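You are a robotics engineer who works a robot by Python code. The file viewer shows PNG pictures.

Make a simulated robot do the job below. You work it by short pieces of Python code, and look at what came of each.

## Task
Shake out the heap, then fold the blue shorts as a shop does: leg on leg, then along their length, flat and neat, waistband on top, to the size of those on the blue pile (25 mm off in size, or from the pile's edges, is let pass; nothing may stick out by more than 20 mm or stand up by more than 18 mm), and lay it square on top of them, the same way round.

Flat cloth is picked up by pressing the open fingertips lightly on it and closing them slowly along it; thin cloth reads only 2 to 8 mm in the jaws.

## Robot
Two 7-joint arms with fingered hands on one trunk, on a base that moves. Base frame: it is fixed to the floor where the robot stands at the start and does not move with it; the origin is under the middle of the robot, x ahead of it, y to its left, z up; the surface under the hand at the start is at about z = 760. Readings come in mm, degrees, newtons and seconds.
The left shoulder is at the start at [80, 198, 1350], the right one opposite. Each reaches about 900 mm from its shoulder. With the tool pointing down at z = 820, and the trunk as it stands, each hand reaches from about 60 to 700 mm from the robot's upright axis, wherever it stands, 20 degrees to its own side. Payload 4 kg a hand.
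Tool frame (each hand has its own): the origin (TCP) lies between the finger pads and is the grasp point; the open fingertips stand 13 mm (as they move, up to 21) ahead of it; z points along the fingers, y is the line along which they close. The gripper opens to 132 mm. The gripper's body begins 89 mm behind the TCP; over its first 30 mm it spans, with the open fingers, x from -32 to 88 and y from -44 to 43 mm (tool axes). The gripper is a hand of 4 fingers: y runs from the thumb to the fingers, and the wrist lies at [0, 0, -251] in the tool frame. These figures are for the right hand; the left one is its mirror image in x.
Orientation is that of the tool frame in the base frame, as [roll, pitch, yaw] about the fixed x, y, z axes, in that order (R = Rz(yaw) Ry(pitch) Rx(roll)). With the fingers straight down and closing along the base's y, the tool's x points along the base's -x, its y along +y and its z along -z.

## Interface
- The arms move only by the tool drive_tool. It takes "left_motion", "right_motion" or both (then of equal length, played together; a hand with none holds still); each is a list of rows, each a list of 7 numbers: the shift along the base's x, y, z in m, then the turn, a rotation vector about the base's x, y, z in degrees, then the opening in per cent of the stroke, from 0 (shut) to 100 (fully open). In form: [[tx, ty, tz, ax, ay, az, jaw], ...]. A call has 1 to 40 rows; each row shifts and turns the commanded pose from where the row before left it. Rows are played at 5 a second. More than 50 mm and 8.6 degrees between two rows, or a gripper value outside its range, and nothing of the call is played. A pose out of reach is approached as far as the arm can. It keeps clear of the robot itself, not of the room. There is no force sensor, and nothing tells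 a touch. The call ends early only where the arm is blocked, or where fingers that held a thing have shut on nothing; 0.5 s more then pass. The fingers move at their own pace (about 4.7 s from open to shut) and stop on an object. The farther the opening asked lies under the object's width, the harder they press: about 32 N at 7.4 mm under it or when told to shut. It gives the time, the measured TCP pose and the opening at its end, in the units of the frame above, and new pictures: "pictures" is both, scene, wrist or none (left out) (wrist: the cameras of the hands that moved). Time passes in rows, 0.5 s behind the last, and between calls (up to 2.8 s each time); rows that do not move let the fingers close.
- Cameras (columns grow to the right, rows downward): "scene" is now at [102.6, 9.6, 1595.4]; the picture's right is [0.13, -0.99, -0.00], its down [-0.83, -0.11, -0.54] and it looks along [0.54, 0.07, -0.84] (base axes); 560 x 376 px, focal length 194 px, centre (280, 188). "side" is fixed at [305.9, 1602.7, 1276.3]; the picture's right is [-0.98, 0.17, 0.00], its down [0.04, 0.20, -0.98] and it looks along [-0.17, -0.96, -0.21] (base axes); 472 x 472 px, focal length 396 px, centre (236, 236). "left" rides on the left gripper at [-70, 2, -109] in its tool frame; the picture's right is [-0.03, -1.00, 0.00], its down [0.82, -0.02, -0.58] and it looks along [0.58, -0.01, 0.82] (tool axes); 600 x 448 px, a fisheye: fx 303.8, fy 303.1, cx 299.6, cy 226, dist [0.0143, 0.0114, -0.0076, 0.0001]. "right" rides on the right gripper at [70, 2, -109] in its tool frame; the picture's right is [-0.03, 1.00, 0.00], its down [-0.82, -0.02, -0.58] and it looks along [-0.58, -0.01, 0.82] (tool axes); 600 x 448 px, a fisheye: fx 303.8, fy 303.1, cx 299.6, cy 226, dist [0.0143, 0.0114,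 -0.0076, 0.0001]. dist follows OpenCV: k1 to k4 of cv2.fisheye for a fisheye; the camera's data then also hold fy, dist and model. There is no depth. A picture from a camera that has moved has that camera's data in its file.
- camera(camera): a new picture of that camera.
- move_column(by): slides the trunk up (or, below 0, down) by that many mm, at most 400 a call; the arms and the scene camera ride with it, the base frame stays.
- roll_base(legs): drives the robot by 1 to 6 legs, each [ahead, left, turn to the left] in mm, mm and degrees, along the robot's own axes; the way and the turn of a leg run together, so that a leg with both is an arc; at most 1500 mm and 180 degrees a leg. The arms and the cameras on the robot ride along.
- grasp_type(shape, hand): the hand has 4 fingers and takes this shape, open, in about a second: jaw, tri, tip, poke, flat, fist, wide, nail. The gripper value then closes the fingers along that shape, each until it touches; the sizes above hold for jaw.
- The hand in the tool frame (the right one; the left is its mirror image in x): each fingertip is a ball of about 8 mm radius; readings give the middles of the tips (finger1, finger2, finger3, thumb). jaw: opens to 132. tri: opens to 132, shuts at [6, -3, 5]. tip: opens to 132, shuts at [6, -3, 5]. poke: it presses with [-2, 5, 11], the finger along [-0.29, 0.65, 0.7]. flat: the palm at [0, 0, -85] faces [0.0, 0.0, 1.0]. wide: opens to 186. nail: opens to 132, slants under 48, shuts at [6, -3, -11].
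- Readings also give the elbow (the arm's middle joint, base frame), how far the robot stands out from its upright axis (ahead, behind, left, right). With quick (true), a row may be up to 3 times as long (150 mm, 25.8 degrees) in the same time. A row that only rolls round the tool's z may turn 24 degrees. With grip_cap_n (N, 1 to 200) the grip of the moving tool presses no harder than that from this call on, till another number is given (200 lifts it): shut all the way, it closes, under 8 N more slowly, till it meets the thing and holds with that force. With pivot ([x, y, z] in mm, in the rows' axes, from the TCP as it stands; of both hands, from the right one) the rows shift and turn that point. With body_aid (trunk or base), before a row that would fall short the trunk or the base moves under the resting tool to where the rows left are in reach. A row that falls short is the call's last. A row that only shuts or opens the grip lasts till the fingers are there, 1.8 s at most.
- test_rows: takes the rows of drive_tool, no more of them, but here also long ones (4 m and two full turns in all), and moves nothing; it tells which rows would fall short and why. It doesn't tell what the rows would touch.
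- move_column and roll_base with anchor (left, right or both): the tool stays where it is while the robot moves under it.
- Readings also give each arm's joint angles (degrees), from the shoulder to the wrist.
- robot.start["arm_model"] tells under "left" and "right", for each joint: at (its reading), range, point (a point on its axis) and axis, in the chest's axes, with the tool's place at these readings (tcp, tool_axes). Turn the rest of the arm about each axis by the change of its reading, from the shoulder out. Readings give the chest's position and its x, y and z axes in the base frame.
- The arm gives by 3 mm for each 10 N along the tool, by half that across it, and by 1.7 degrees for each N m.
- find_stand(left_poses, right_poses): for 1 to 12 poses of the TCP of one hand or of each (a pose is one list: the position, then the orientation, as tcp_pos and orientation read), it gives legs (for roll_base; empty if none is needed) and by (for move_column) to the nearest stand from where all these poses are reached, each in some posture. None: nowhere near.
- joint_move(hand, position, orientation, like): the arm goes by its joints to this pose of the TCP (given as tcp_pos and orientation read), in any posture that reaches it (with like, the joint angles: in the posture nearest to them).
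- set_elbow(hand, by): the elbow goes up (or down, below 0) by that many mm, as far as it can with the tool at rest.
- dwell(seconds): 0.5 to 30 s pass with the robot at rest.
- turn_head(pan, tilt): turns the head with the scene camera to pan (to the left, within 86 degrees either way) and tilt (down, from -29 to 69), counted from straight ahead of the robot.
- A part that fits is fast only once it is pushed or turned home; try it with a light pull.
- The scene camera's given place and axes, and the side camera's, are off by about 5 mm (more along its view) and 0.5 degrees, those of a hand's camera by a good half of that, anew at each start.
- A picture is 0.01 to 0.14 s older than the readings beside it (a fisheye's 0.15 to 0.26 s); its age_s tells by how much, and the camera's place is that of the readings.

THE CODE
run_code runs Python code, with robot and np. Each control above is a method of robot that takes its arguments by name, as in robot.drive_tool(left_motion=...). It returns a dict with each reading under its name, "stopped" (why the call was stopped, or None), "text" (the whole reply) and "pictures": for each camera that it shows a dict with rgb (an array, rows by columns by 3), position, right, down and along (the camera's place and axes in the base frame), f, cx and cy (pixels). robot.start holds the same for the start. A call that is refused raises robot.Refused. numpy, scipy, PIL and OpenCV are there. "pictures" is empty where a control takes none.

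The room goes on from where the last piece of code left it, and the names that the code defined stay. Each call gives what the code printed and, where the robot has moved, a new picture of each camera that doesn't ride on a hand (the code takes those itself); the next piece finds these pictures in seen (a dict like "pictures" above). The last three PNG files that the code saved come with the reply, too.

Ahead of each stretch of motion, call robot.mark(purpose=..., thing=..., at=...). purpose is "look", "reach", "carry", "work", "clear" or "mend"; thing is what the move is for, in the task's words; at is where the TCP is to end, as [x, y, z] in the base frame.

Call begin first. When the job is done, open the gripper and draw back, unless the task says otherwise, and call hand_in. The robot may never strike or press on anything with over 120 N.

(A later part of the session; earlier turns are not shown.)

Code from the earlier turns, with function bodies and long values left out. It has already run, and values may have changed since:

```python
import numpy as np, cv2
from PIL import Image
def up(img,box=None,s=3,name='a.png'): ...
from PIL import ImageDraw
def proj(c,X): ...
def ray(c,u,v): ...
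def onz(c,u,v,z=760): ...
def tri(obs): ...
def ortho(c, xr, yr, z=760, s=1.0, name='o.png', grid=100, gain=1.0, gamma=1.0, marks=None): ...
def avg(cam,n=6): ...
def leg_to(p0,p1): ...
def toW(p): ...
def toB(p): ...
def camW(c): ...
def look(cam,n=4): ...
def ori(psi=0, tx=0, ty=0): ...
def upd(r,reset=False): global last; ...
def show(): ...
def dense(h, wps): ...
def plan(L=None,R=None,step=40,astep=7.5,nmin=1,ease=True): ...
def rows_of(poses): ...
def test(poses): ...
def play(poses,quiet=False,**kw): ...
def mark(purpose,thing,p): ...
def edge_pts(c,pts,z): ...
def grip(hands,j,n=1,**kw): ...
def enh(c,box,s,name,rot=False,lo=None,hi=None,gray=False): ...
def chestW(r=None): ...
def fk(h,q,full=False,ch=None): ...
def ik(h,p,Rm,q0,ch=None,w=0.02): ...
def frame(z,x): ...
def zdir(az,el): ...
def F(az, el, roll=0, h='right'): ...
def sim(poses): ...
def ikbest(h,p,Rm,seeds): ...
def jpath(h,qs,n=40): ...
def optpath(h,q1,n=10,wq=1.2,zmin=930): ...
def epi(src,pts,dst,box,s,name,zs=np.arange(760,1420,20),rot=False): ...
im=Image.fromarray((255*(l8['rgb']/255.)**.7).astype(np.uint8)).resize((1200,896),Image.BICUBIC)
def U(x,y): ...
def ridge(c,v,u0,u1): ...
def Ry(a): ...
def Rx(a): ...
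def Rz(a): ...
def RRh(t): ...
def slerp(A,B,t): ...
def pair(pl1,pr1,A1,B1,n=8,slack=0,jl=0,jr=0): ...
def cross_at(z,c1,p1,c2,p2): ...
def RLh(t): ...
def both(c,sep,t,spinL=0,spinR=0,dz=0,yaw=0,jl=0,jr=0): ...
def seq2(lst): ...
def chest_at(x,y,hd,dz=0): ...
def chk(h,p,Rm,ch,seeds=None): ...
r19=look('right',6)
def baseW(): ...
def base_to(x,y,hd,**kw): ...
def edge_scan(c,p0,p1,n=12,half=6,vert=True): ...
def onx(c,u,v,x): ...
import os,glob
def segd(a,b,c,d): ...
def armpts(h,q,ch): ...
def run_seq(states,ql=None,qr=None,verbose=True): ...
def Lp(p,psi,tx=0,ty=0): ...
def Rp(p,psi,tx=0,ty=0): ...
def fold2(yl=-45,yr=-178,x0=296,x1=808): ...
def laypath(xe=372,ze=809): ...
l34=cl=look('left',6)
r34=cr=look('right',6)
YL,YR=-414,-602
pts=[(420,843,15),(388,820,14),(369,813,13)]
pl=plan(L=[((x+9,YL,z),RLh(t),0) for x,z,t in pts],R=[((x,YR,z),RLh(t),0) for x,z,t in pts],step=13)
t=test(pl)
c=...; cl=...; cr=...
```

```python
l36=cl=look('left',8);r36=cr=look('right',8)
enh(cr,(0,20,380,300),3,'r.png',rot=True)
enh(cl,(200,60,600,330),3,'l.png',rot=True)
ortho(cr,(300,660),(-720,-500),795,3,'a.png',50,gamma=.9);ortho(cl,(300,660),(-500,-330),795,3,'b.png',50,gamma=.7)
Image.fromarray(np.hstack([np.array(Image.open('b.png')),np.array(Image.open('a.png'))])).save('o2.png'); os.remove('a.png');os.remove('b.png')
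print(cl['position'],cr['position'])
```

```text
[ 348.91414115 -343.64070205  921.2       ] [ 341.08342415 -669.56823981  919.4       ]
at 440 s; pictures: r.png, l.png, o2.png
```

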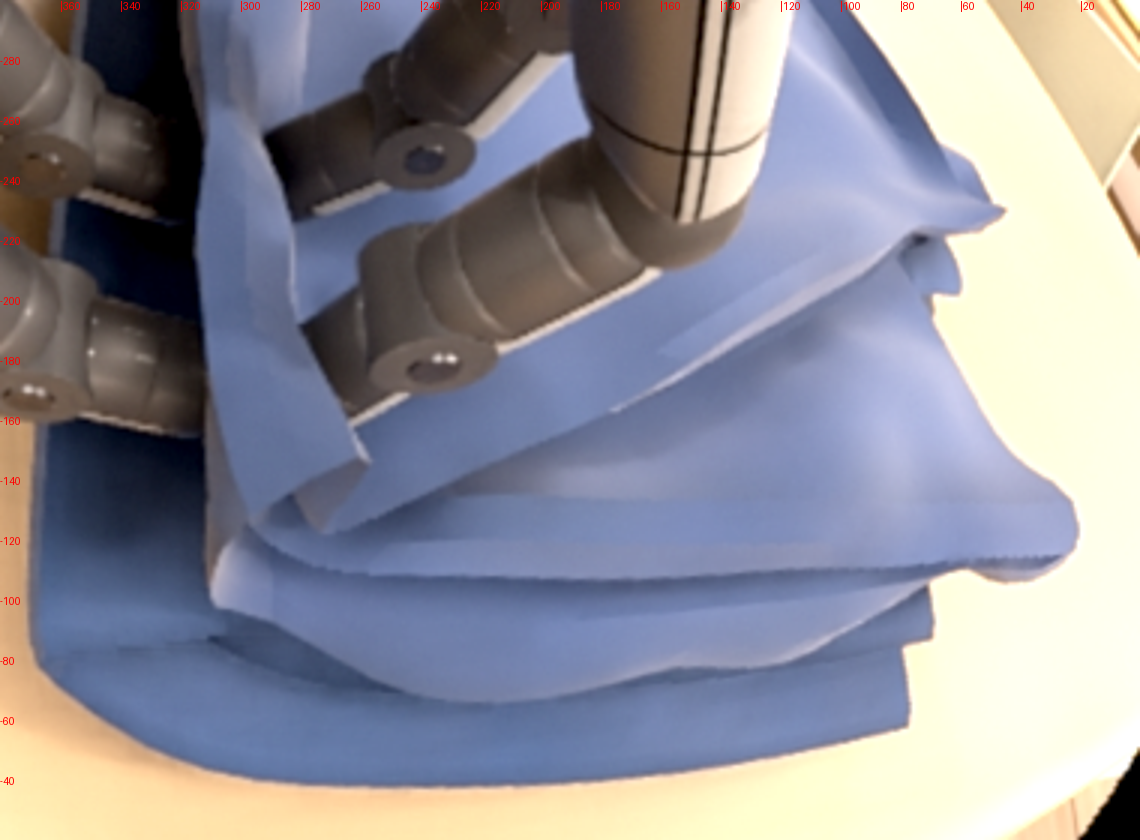

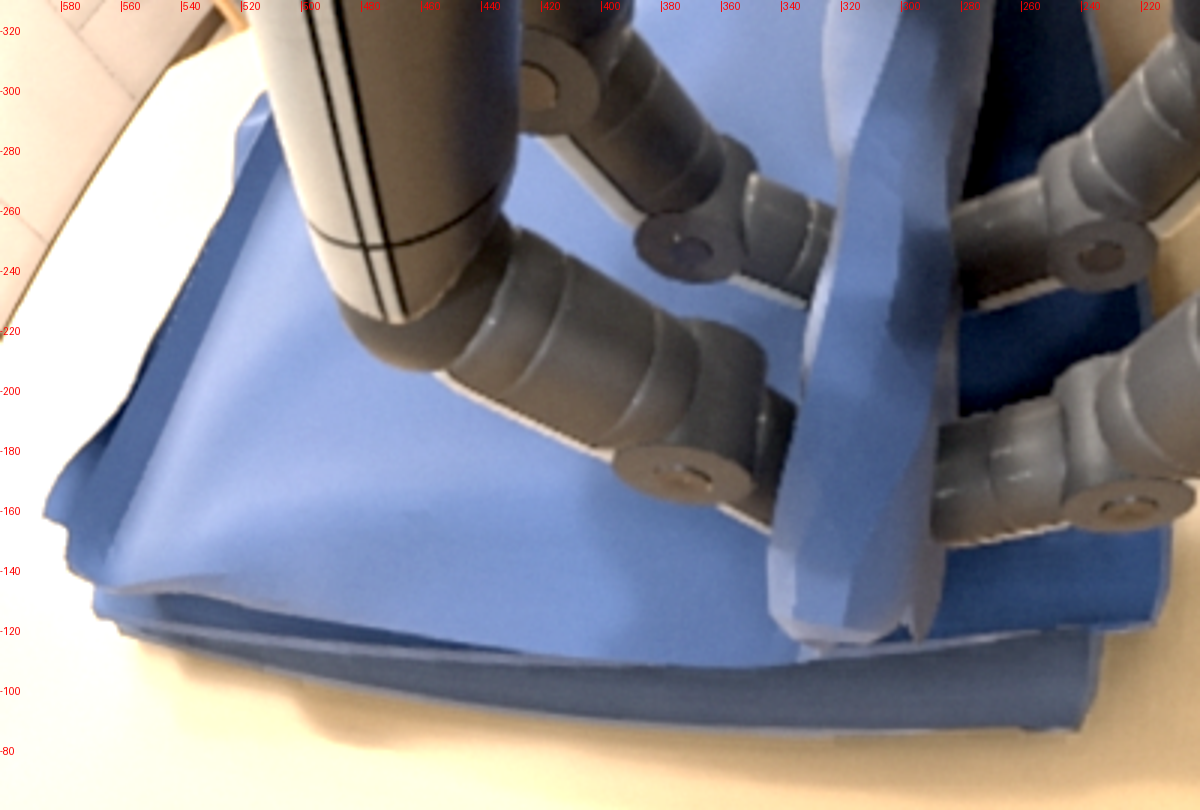

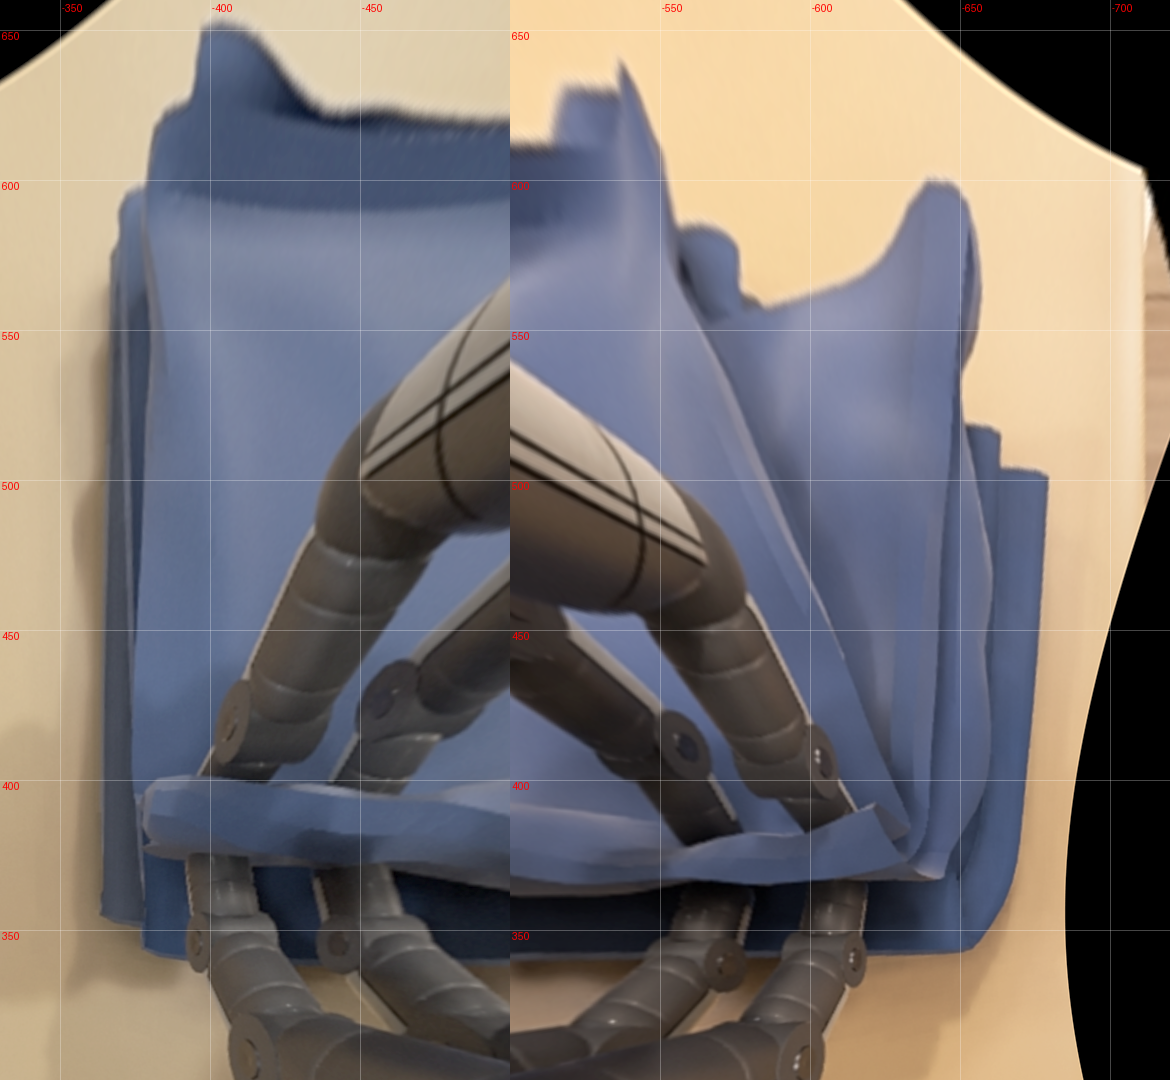

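```python
A=RLh(13)
pl={'left':[],'right':[]}
for x in (366,363):
    pl['left'].append((np.array([x+9,YL,815.]),A,0)); pl['right'].append((np.array([x,YR,814.]),A,0))
n=10
for i in range(1,n+1):
    u=i/n; j=12+38*u
    pl['left'].append((np.array([372-22*u,YL,816+4*u]),A,j)); pl['right'].append((np.array([363-22*u,YR,815+4*u]),A,j))
pl2=dict(pl)
for z,dx in ((828,0),(845,3),(870,10),(895,22),(910,30)):
    pl['left'].append((np.array([350+dx,YL,z],float),A,50)); pl['right'].append((np.array([341+dx,YR,z],float),A,50))
t=test(pl)
```

```text
17 rows: every row is in reach
left fingertips at the last pose, as now bent (base frame): [[1126.0, -281.0, 908.0], [1161.0, -290.0, 908.0], [1165.0, -271.0, 911.0], [1130.0, -262.0, 910.0]]
right fingertips at the last pose, as now bent (base frame): [[1340.0, -342.0, 908.0], [1305.0, -335.0, 907.0], [1309.0, -316.0, 912.0], [1345.0, -324.0, 911.0]]
at 440 s; pictures: scene, side
```

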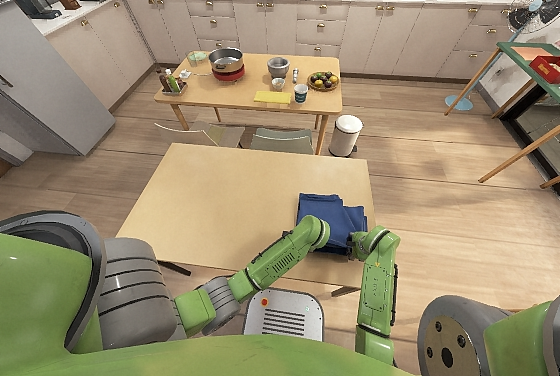

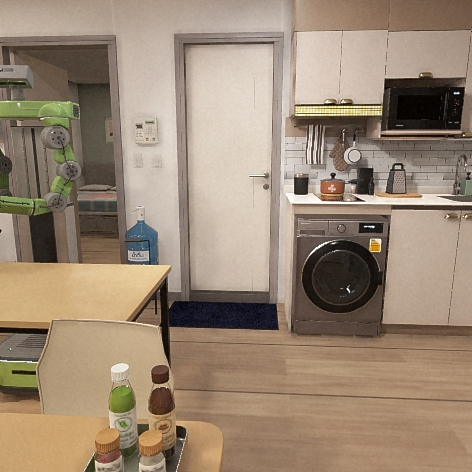

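```python
a={h:pl[h][:2] for h in pl}; b={h:pl[h][2:12] for h in pl}
r=play(a,quiet=True)
mark('clear','folded blue shorts on the pile',(371,YR,910))
r=play(b)
cl=look('left',3);cr=look('right',3)
Image.fromarray(np.hstack([cl['rgb'][::-1,::-1],cr['rgb'][::-1,::-1]]).astype(np.uint8)).resize((1800,672),Image.BICUBIC).save('lr.png')
```

```text
left p [ 349.1 -414.2  820.9] cmd [ 350. -414.  820.] z [ 0.23 -0.   -0.97] y [-0.97  0.   -0.23] open 65.5 q [-50.7, -22.1, 35.8, 88.0, 132.2, 114.0, 11.9] elb [  99. -176. 1040.]
right p [ 339.8 -601.4  820.5] cmd [ 341. -602.  819.] z [ 0.23 -0.   -0.97] y [-0.97  0.   -0.23] open 65.5 q [11.0, -39.0, 25.2, 113.8, 149.3, 105.1, -44.3] elb [ -19. -540. 1048.]
clock 444.8 stopped None trunk [-762.0, 78.0]
  > left joints allow a turn about the tool's z of: [190.0, -160.0]
  > right joints allow a turn about the tool's z of: [210.0, 0.0]
at 445 s; pictures: scene, side, lr.png
```

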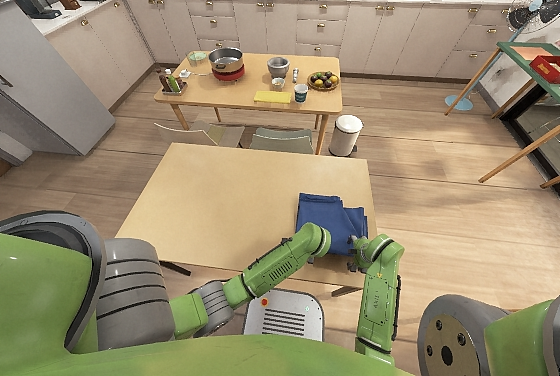

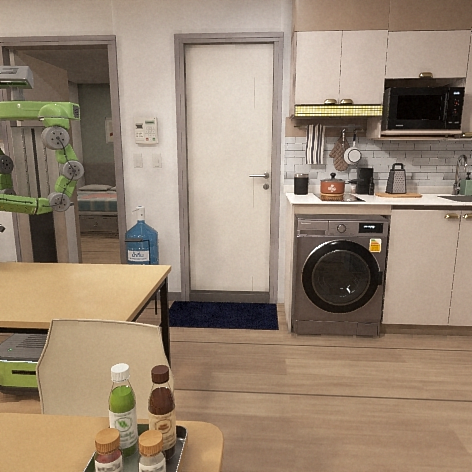

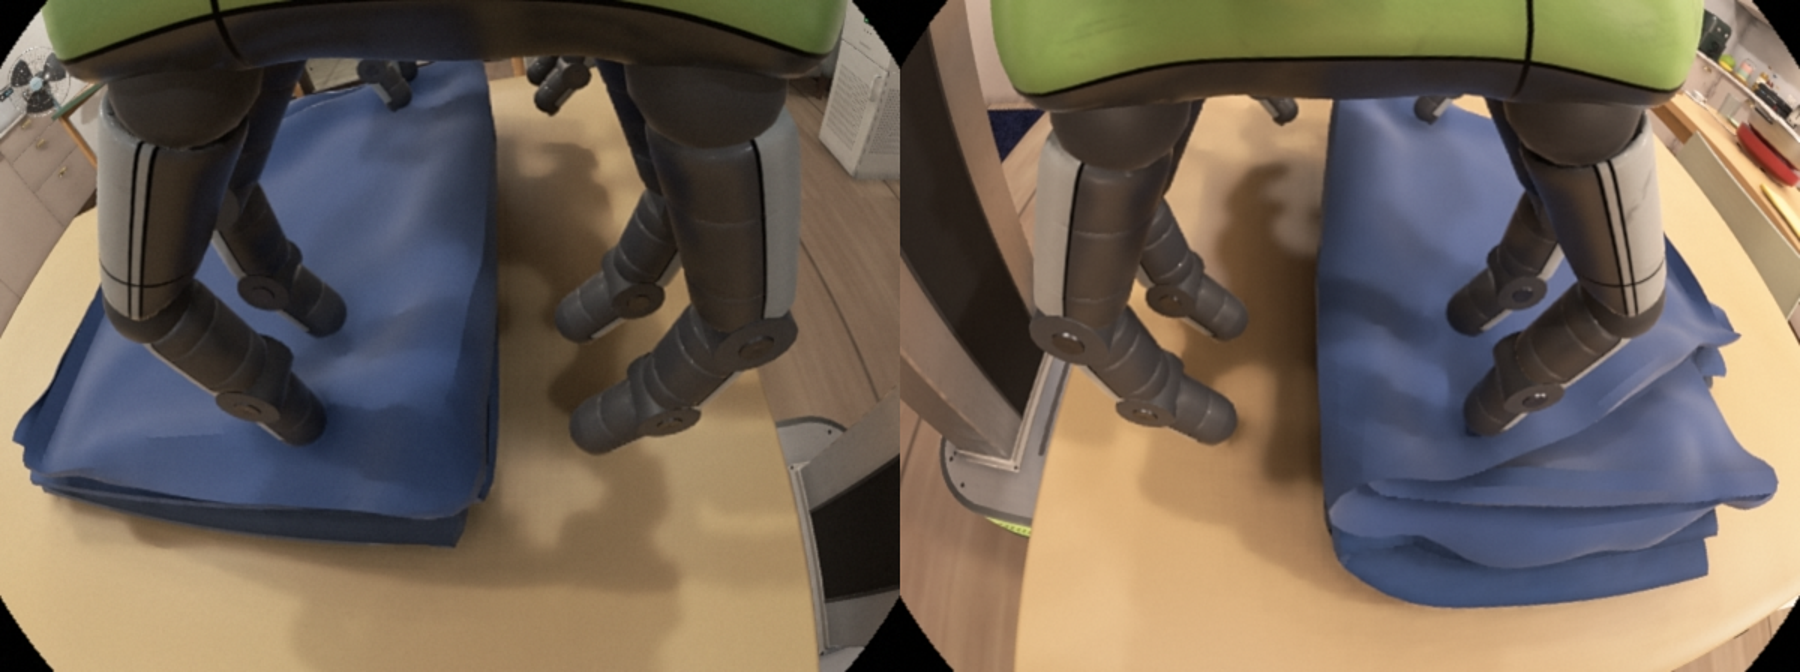

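```python
pl=plan(L=[((352,YL,860),RLh(13),60),((450,-400,960),RLh(5),90)],R=[((343,YR,860),RLh(13),60),((450,-620,960),RLh(5),90)],step=24)
t=test(pl)
if 'every row' in t['text']:
    r=play(pl)
    l37=cl=look('left',10);r37=cr=look('right',10);s37=c=look('scene',6)
    Image.fromarray(np.hstack([cl['rgb'][::-1,::-1],cr['rgb'][::-1,::-1]]).astype(np.uint8)).resize((1800,672),Image.BICUBIC).save('lr.png')
    ortho(cl,(300,660),(-720,-330),805,2.6,'o1.png',50,gamma=.7)
    ortho(cr,(300,660),(-720,-330),805,2.6,'o2.png',50,gamma=.9)
    print(cl['position'],cr['position'])
```

```text
9 rows: every row is in reach
left fingertips at the last pose, as now bent (base frame): [[1121.0, -241.0, 951.0], [1156.0, -249.0, 952.0], [1175.0, -171.0, 960.0], [1140.0, -162.0, 959.0]]
right fingertips at the last pose, as now bent (base frame): [[1369.0, -301.0, 952.0], [1334.0, -293.0, 953.0], [1353.0, -213.0, 959.0], [1388.0, -222.0, 960.0]]
left p [ 449.1 -400.5  961.3] cmd [ 450. -400.  960.] z [ 0.09 -0.   -1.  ] y [-1.   -0.   -0.09] open 116.2 q [-34.6, -10.0, 57.5, 70.4, 115.3, 149.6, -27.7] elb [ 189. -235. 1102.]
right p [ 449.2 -619.9  961.5] cmd [ 450. -620.  960.] z [ 0.09 -0.   -1.  ] y [-1.    0.   -0.09] open 116.2 q [9.3, -24.5, 61.0, 84.3, 114.6, 155.3, -75.4] elb [ 148. -571. 1088.]
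clock 447.1 stopped None trunk [-760.0, 80.0]
  > left joints allow a turn about the tool's z of: [160.0, -210.0]
  > right joints allow a turn about the tool's z of: [250.0, -110.0]
[ 435.84549778 -330.37460868 1069.2       ] [ 437.38249855 -688.39662983 1068.8       ]
at 447 s; pictures: scene, side, lr.png, o1.png, o2.png
```

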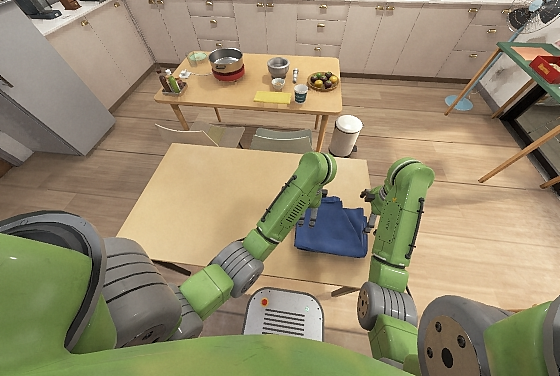

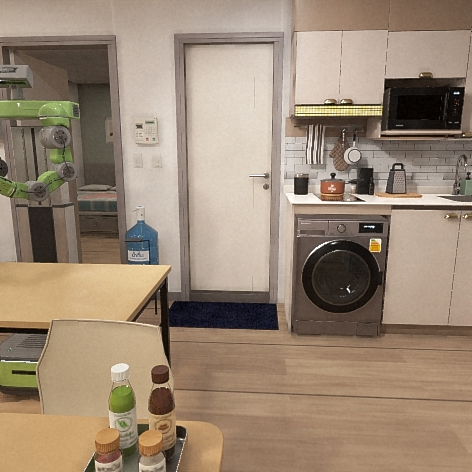

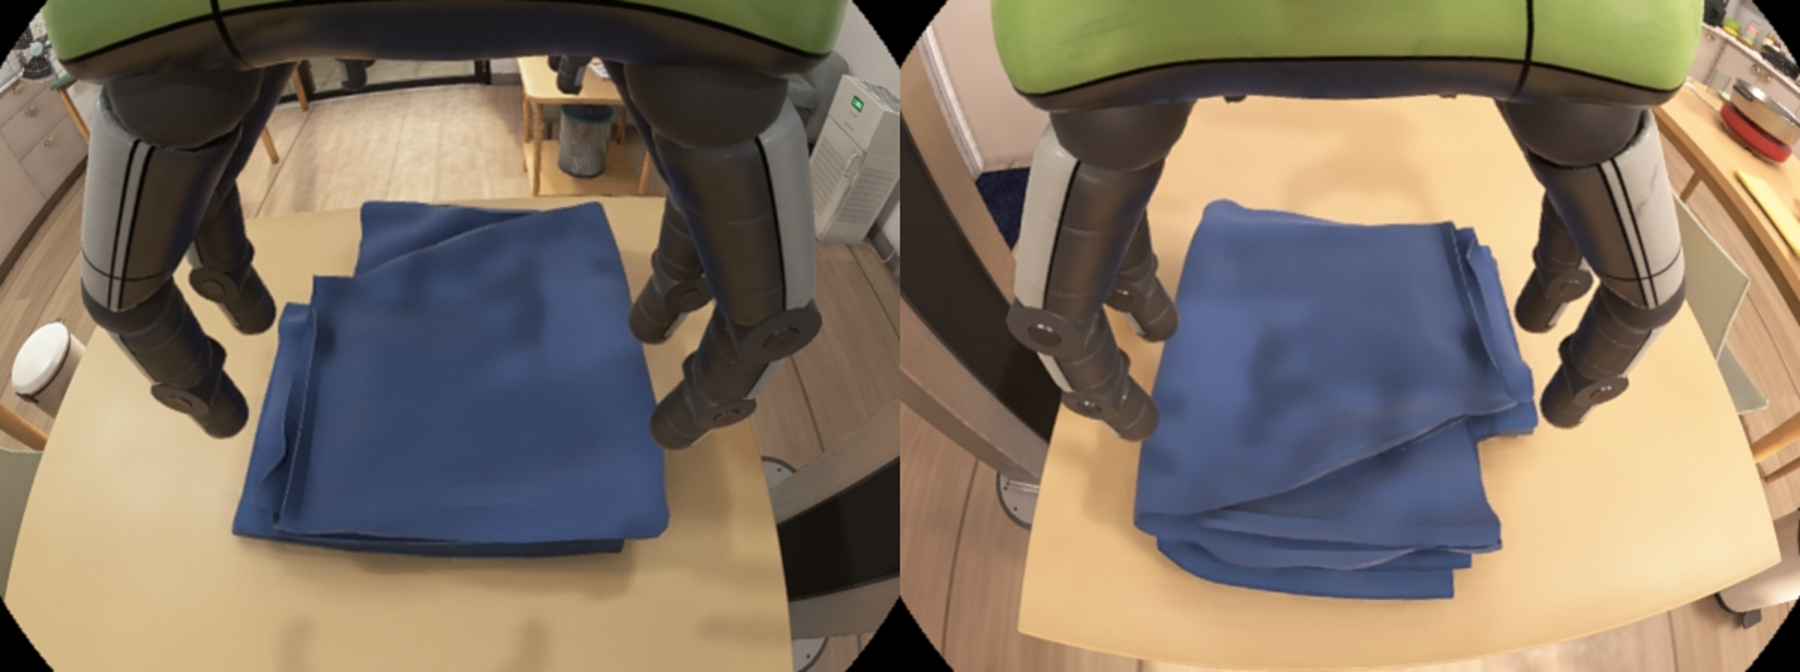

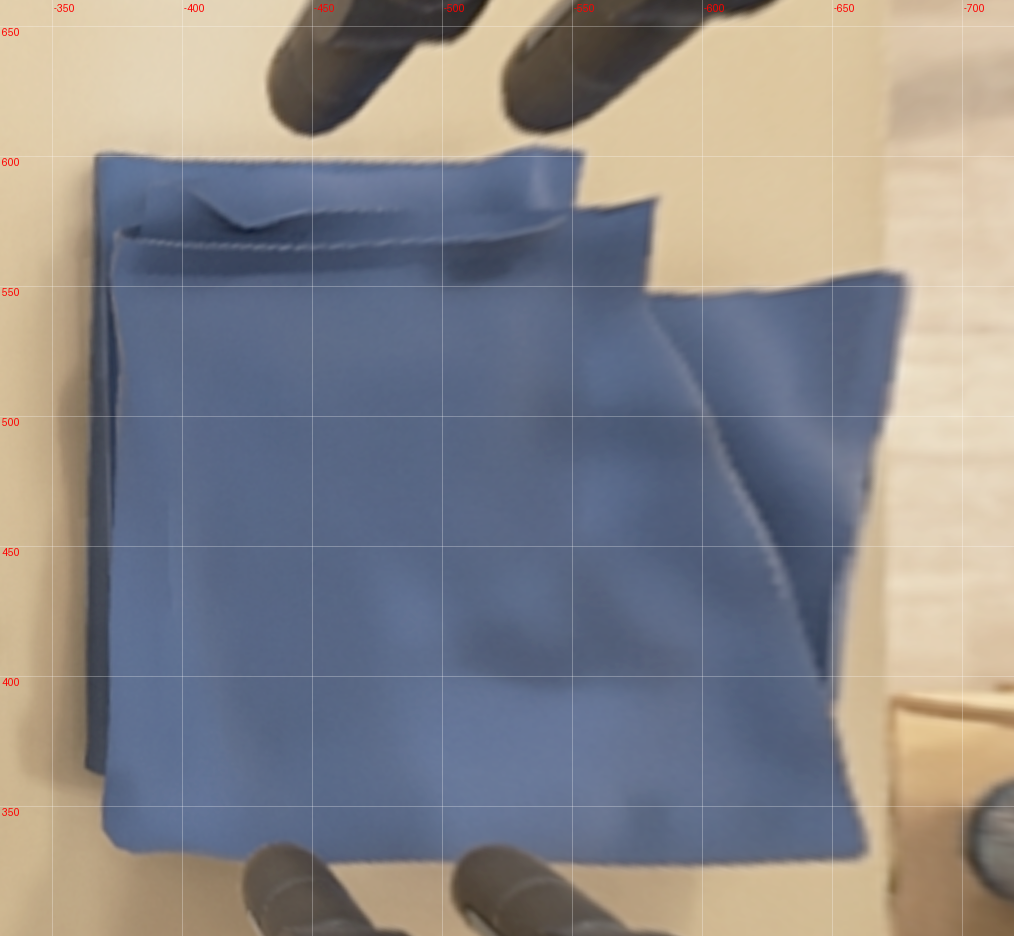

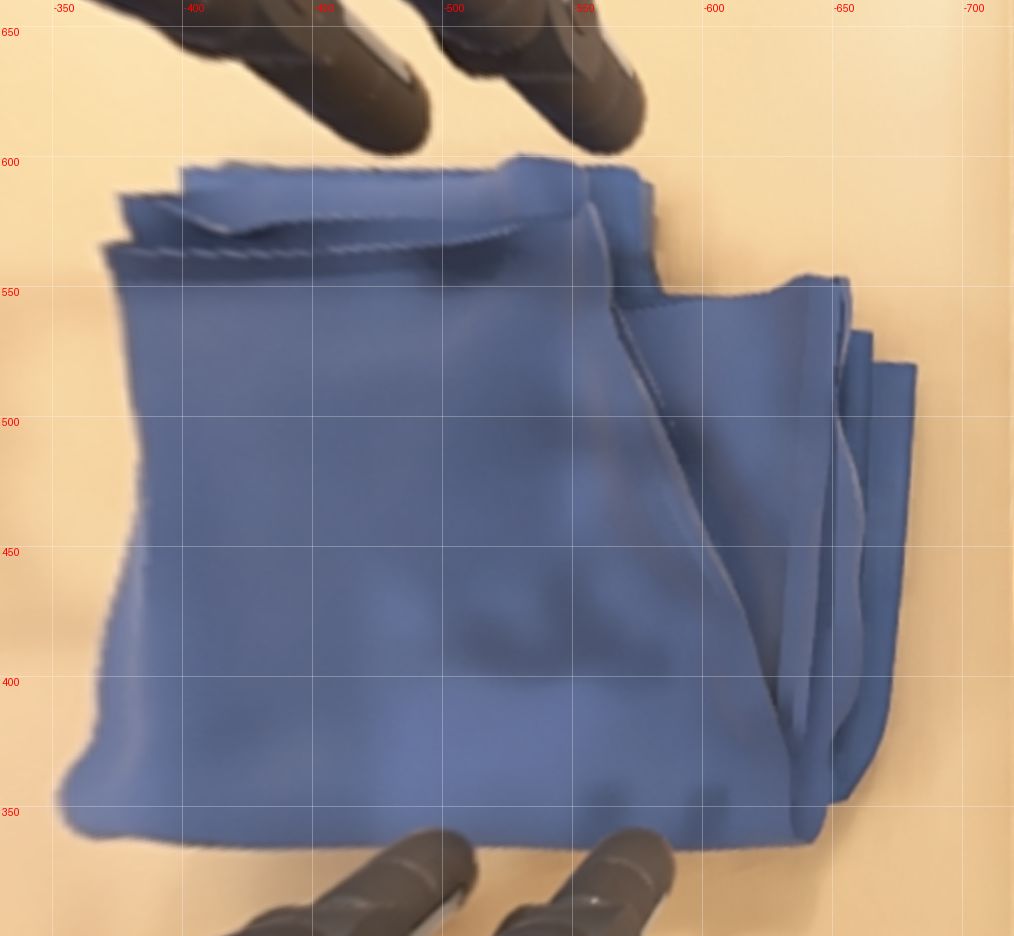

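```python
from scipy import ndimage as ndi
def hmap(cl,cr,xr=(320,630),yr=(-690,-350),zs=np.arange(775,845,1.0),s=1.0,sig=6,dx=0):
    sc=[]
    def prep(c,z,ox):
        g=ortho(c,(xr[0]+ox,xr[1]+ox),yr,z,s,None,0).astype(float).mean(-1); g=np.log(g+5)
        return ndi.gaussian_filter(g,1.2*s)-ndi.gaussian_filter(g,7*s)
    for z in zs:
        a=prep(cl,z,0);b=prep(cr,z,dx)
        G=lambda x: ndi.gaussian_filter(x,sig*s)
        sc.append(G(a*b)/np.sqrt(G(a*a)*G(b*b)+1e-9))
    sc=np.array(sc); return zs[sc.argmax(0)],sc.max(0)
import matplotlib; matplotlib.use('Agg')
import matplotlib.pyplot as plt
Z,Q=hmap(l37,r37,sig=8)
fig,ax=plt.subplots(1,1,figsize=(11,9))
im=ax.imshow(np.where(Q>.6,Z,np.nan),extent=(-350,-690,320,630),cmap='turbo',vmin=780,vmax=835);plt.colorbar(im);plt.savefig('h.png',dpi=90)
```

```text
Traceback (most recent call last):
  File "code132", line 13, in <module>
    import matplotlib; matplotlib.use('Agg')
    ^^^^^^^^^^^^^^^^^
ModuleNotFoundError: No module named 'matplotlib'
at 447 s; pictures: none, as the robot has not moved
```

```python
def showh(Z,Q,name,xr=(320,630),yr=(-690,-350),th=.6,S=3):
    v=np.clip((Z-780)/55*255,0,255).astype(np.uint8); col=cv2.applyColorMap(v,cv2.COLORMAP_TURBO)[...,::-1].copy(); col[Q<th]=60
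    im=Image.fromarray(col).resize((col.shape[1]*S,col.shape[0]*S),Image.NEAREST); d=ImageDraw.Draw(im)
    for i in range(10,Z.shape[0],20):
        for j in range(10,Z.shape[1],20):
            if Q[i,j]>=th: d.text((j*S-8,i*S-5),'%d'%Z[i,j],fill=(0,0,0))
    for x in range(350,xr[1],50): d.text((0,(xr[1]-x)*S),str(x),fill=(255,255,255))
    for y in range(-650,yr[1],50): d.text(((yr[1]-y)*S,0),str(y),fill=(255,255,255))
    im.save(name)
Z,Q=hmap(l37,r37,sig=8)
showh(Z,Q,'h.png')
enh(r37,(140,30,460,330),3.4,'r.png',rot=True)
enh(l37,(140,60,460,330),3.4,'l.png',rot=True)
```

```text
at 447 s; pictures: h.png, r.png, l.png
```

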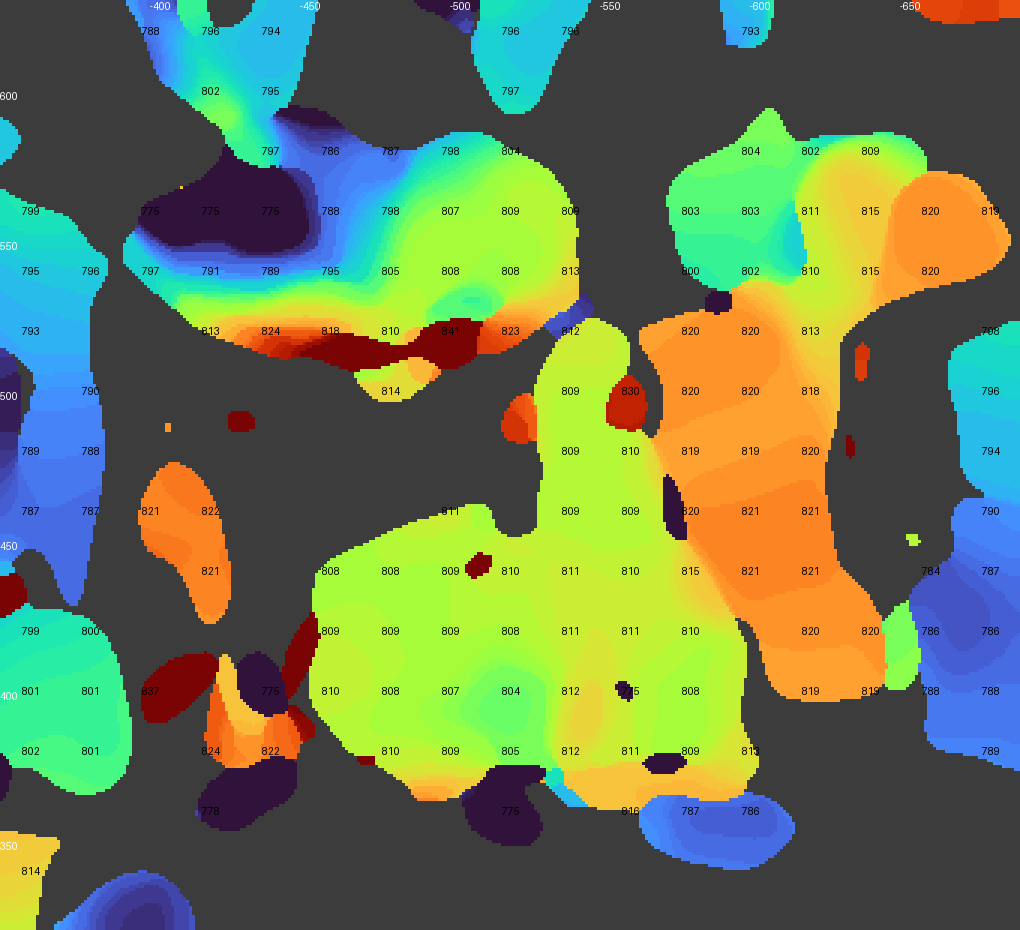

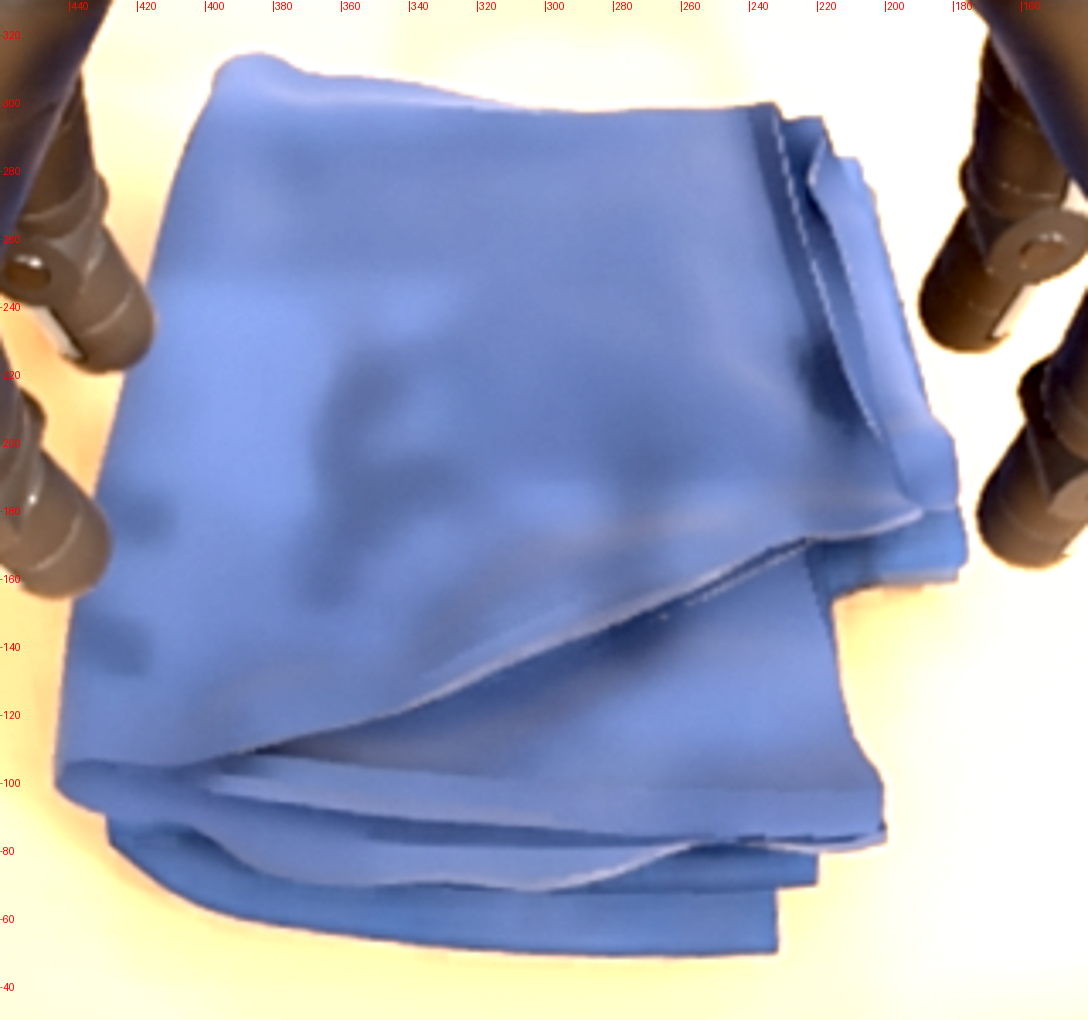

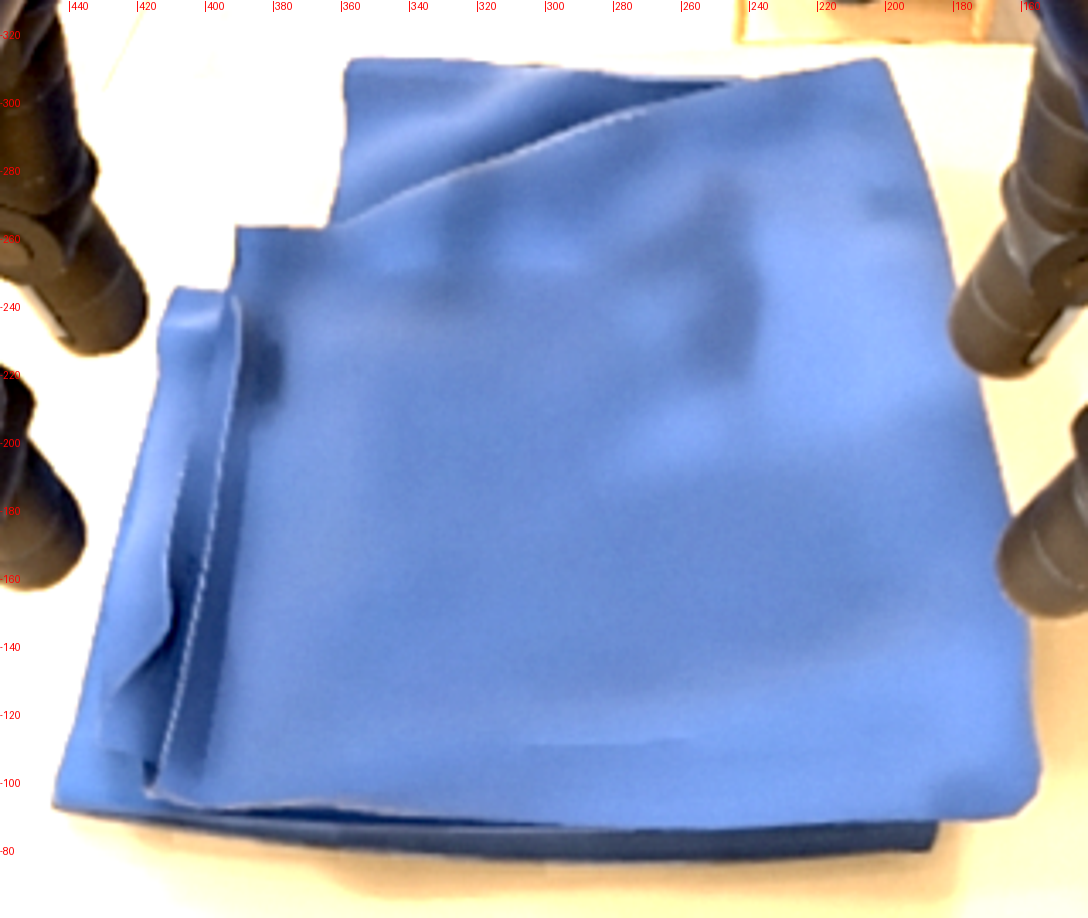

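```python
def px(c,P): return proj(c,np.array(P,float)[None])[0]
def fromortho(c,x,y,z): u=px(c,(x,y,z)); return (c,u[0],u[1])
print('waist top R',tri([fromortho(l37,584,-583,805),fromortho(r37,583,-557,805)]))
print('waist top L',tri([fromortho(l37,571,-375,805),fromortho(r37,566,-368,805)]))
print('low waist R',tri([fromortho(l37,602,-554,805),fromortho(r37,596,-555,805)]))
print('hem corner',tri([fromortho(l37,555,-678,805),fromortho(r37,553,-656,805)]))
print('fold R',tri([fromortho(l37,333,-663,805),fromortho(r37,338,-638,805)]))
print('kink',tri([fromortho(l37,572,-426,805),fromortho(r37,570,-418,805)]))
print('pile waist R',tri([fromortho(r34,613,-570,789),fromortho(r19,608,-560,785),fromortho(r37,595,-574,805)]))
print('pile waist L',tri([fromortho(l34,609,-372,789),fromortho(l37,600.5,-368,805),fromortho(r19,607,-373,785)]))
print('pile hem',tri([fromortho(r34,547,-663,789),fromortho(r19,540,-654,785),fromortho(r37,532.5,-665.5,805),fromortho(r36,517,-663,795)]))
print('pile lower hem',tri([fromortho(r34,535,-681,789),fromortho(r19,526,-668.5,785),fromortho(r37,519.5,-682,805),fromortho(r36,501,-679,795)]))
```

```text
waist top R (array([ 573.57185509, -565.80796815,  822.80442704]), [np.float64(0.3643830541602645), np.float64(0.36438305416046873)])
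waist top L (array([ 565.57273245, -373.8651349 ,  810.81375545]), [np.float64(2.165403951538054), np.float64(2.1654039515384347)])
low waist R (array([ 599.59617871, -553.7859094 ,  803.96183897]), [np.float64(2.5640405155643293), np.float64(2.564040515564392)])
hem corner (array([ 547.29483318, -657.82059642,  820.02276318]), [np.float64(0.8223413362324268), np.float64(0.8223413362323532)])
fold R (array([ 341.89098732, -641.0451477 ,  821.67205742]), [np.float64(2.252747730322485), np.float64(2.252747730322498)])
kink (array([ 567.96636496, -423.70398598,  810.92748057]), [np.float64(0.8500450308440033), np.float64(0.8500450308441055)])
pile waist R (array([ 611.76650955, -564.57117504,  779.02667358]), [np.float64(2.7007084075809873), np.float64(1.6848088811230544), np.float64(2.2038948081566705)])
pile waist L (array([ 609.4581399 , -371.9137332 ,  785.41407632]), [np.float64(1.02060488306663), np.float64(3.04744044572023), np.float64(2.303017784787674)])
pile hem (array([ 543.65423415, -662.54338454,  776.76139147]), [np.float64(0.30752448623590434), np.float64(1.5655950480433827), np.float64(1.0592799487801157), np.float64(0.7253344162060331)])
pile lower hem (array([ 530.40790358, -681.05910346,  773.42473906]), [np.float64(0.5580972341777679), np.float64(2.270592014429071), np.float64(1.0642906525199503), np.float64(1.0940159887851744)])
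at 447 s; pictures: none, as the robot has not moved
```

```python
mark('work','folded blue shorts: pat the fold flat',(413,-546,812))
A0=RLh(0)
def pat(pl,tl,tr,Rl,Rr,zs,j=90):
    for z in zs:
        if tl is not None: pl['left'].append((np.array([tl[0],tl[1],z+tl[2]],float),Rl,j))
        if tr is not None: pl['right'].append((np.array([tr[0],tr[1],z+tr[2]],float),Rr,j))
pl=plan(L=[((414,-403,860),A0,90)],R=[((414,-547,860),A0,90)],step=28)
pat(pl,(414,-403,0),(414,-547,0),A0,A0,[843,830,821,815,812,812,812])
t=test(pl)
if 'every row' in t['text']:
    r=play(pl)
    cl=look('left',3);cr=look('right',3)
    Image.fromarray(np.hstack([cl['rgb'][::-1,::-1],cr['rgb'][::-1,::-1]]).astype(np.uint8)).resize((1800,672),Image.BICUBIC).save('lr.png')
    print([l for l in last['text'].split('\n') if 'tip' in l])
```

```text
13 rows: every row is in reach
left fingertips at the last pose, as now bent (base frame): [[1109.0, -303.0, 808.0], [1144.0, -312.0, 808.0], [1176.0, -180.0, 808.0], [1141.0, -172.0, 808.0]]
right fingertips at the last pose, as now bent (base frame): [[1283.0, -345.0, 808.0], [1248.0, -337.0, 808.0], [1280.0, -205.0, 809.0], [1314.0, -215.0, 809.0]]
left p [ 412.8 -403.9  814.5] cmd [ 414. -403.  812.] z [ 0. -0. -1.] y [-1. -0. -0.] open 119.0 q [-36.1, -5.2, 31.3, 73.3, 137.3, 123.3, -6.3] elb [ 164. -221. 1052.]
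right p [ 413.2 -546.4  815.3] cmd [ 414. -547.  812.] z [ 0.  0. -1.] y [-1.  0.  0.] open 120.0 q [-3.1, -17.8, 29.5, 90.7, 134.2, 128.2, -42.9] elb [ 107. -561. 1037.]
clock 450.2 stopped None trunk [-760.0, 80.0]
  > left joints allow a turn about the tool's z of: [170.0, -180.0]
  > right joints allow a turn about the tool's z of: [220.0, -130.0]
['left_fingertips: [[-17.8, 67.5, 4.7], [17.7, 68.6, 5.1], [17.8, -68.0, 5.1], [-17.7, -68.3, 4.9]]', 'right_fingertips: [[18.3, 67.6, 5.5], [-18.3, 67.7, 6.1], [-17.8, -67.0, 5.6], [18.7, -67.8, 6.5]]']
at 450 s; pictures: scene, side, lr.png
```

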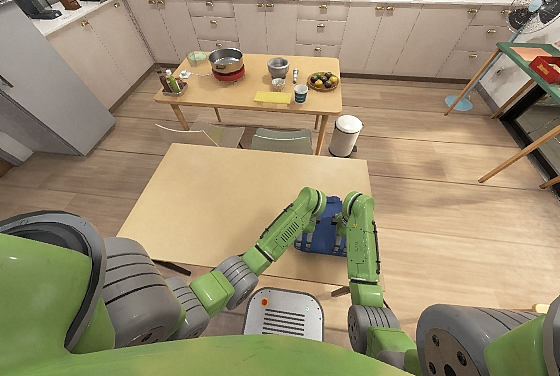

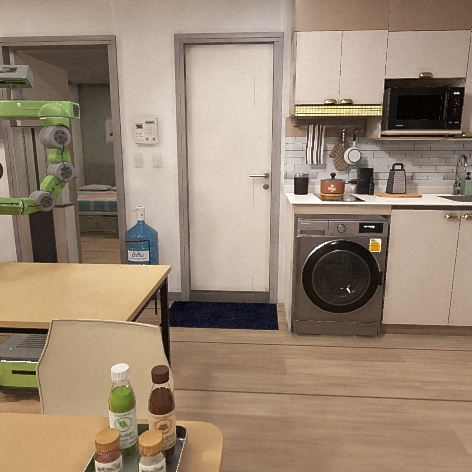

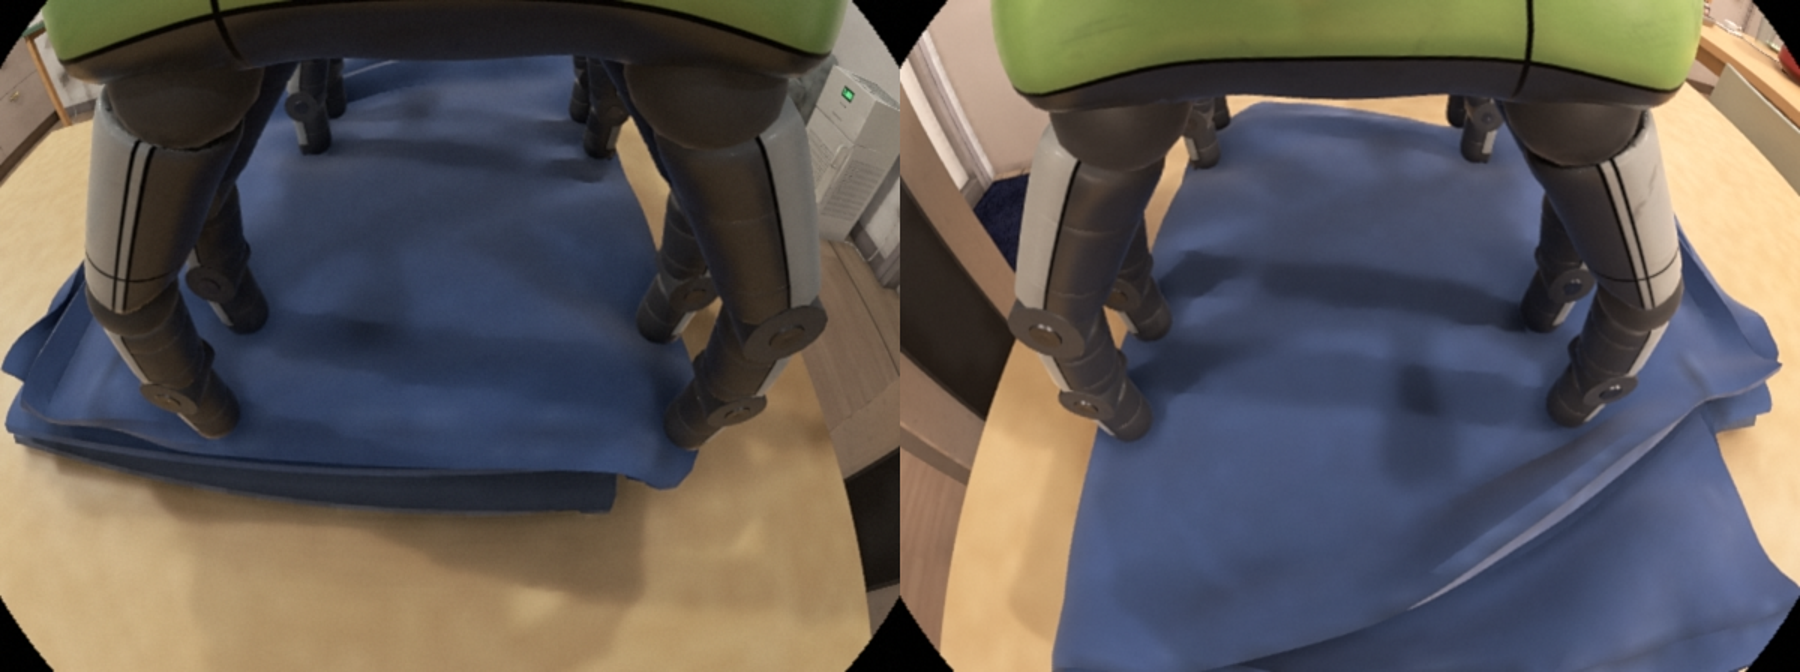

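```python
mark('work','folded blue shorts: pat the fold flat',(414,-617,812))
pl={'left':[],'right':[]}
for dy,z in [(0,820),(0,834),(-8,848),(-25,856),(-45,856),(-62,848),(-70,836),(-70,825),(-70,817),(-70,812),(-70,811.5),(-70,811.5),(-70,811.5)]:
    pl['left'].append((np.array([414,-403+dy,z],float),A0,90)); pl['right'].append((np.array([414,-547+dy,z],float),A0,90))
t=test(pl)
if 'every row' in t['text']:
    r=play(pl)
    cl=look('left',3);cr=look('right',3)
    Image.fromarray(np.hstack([cl['rgb'][::-1,::-1],cr['rgb'][::-1,::-1]]).astype(np.uint8)).resize((1800,672),Image.BICUBIC).save('lr.png')
```

```text
13 rows: every row is in reach
left fingertips at the last pose, as now bent (base frame): [[1177.0, -320.0, 808.0], [1212.0, -329.0, 808.0], [1244.0, -197.0, 808.0], [1209.0, -188.0, 808.0]]
right fingertips at the last pose, as now bent (base frame): [[1351.0, -362.0, 808.0], [1316.0, -354.0, 808.0], [1348.0, -222.0, 808.0], [1384.0, -230.0, 807.0]]
left p [ 413.2 -474.4  814.2] cmd [ 414.  -473.   811.5] z [ 0. -0. -1.] y [-1. -0. -0.] open 118.6 q [-43.5, 5.6, 26.1, 65.6, 139.1, 119.8, 3.0] elb [ 190. -261. 1063.]
right p [ 412.6 -616.5  813.6] cmd [ 414.  -617.   811.5] z [ 0. -0. -1.] y [-1.  0. -0.] open 119.3 q [9.1, -18.1, 30.9, 89.0, 134.8, 127.0, -54.4] elb [ 109. -565. 1039.]
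clock 453.3 stopped None trunk [-760.0, 80.0]
  > left joints allow a turn about the tool's z of: [180.0, -170.0]
  > right joints allow a turn about the tool's z of: [230.0, -120.0]
at 453 s; pictures: scene, side, lr.png
```

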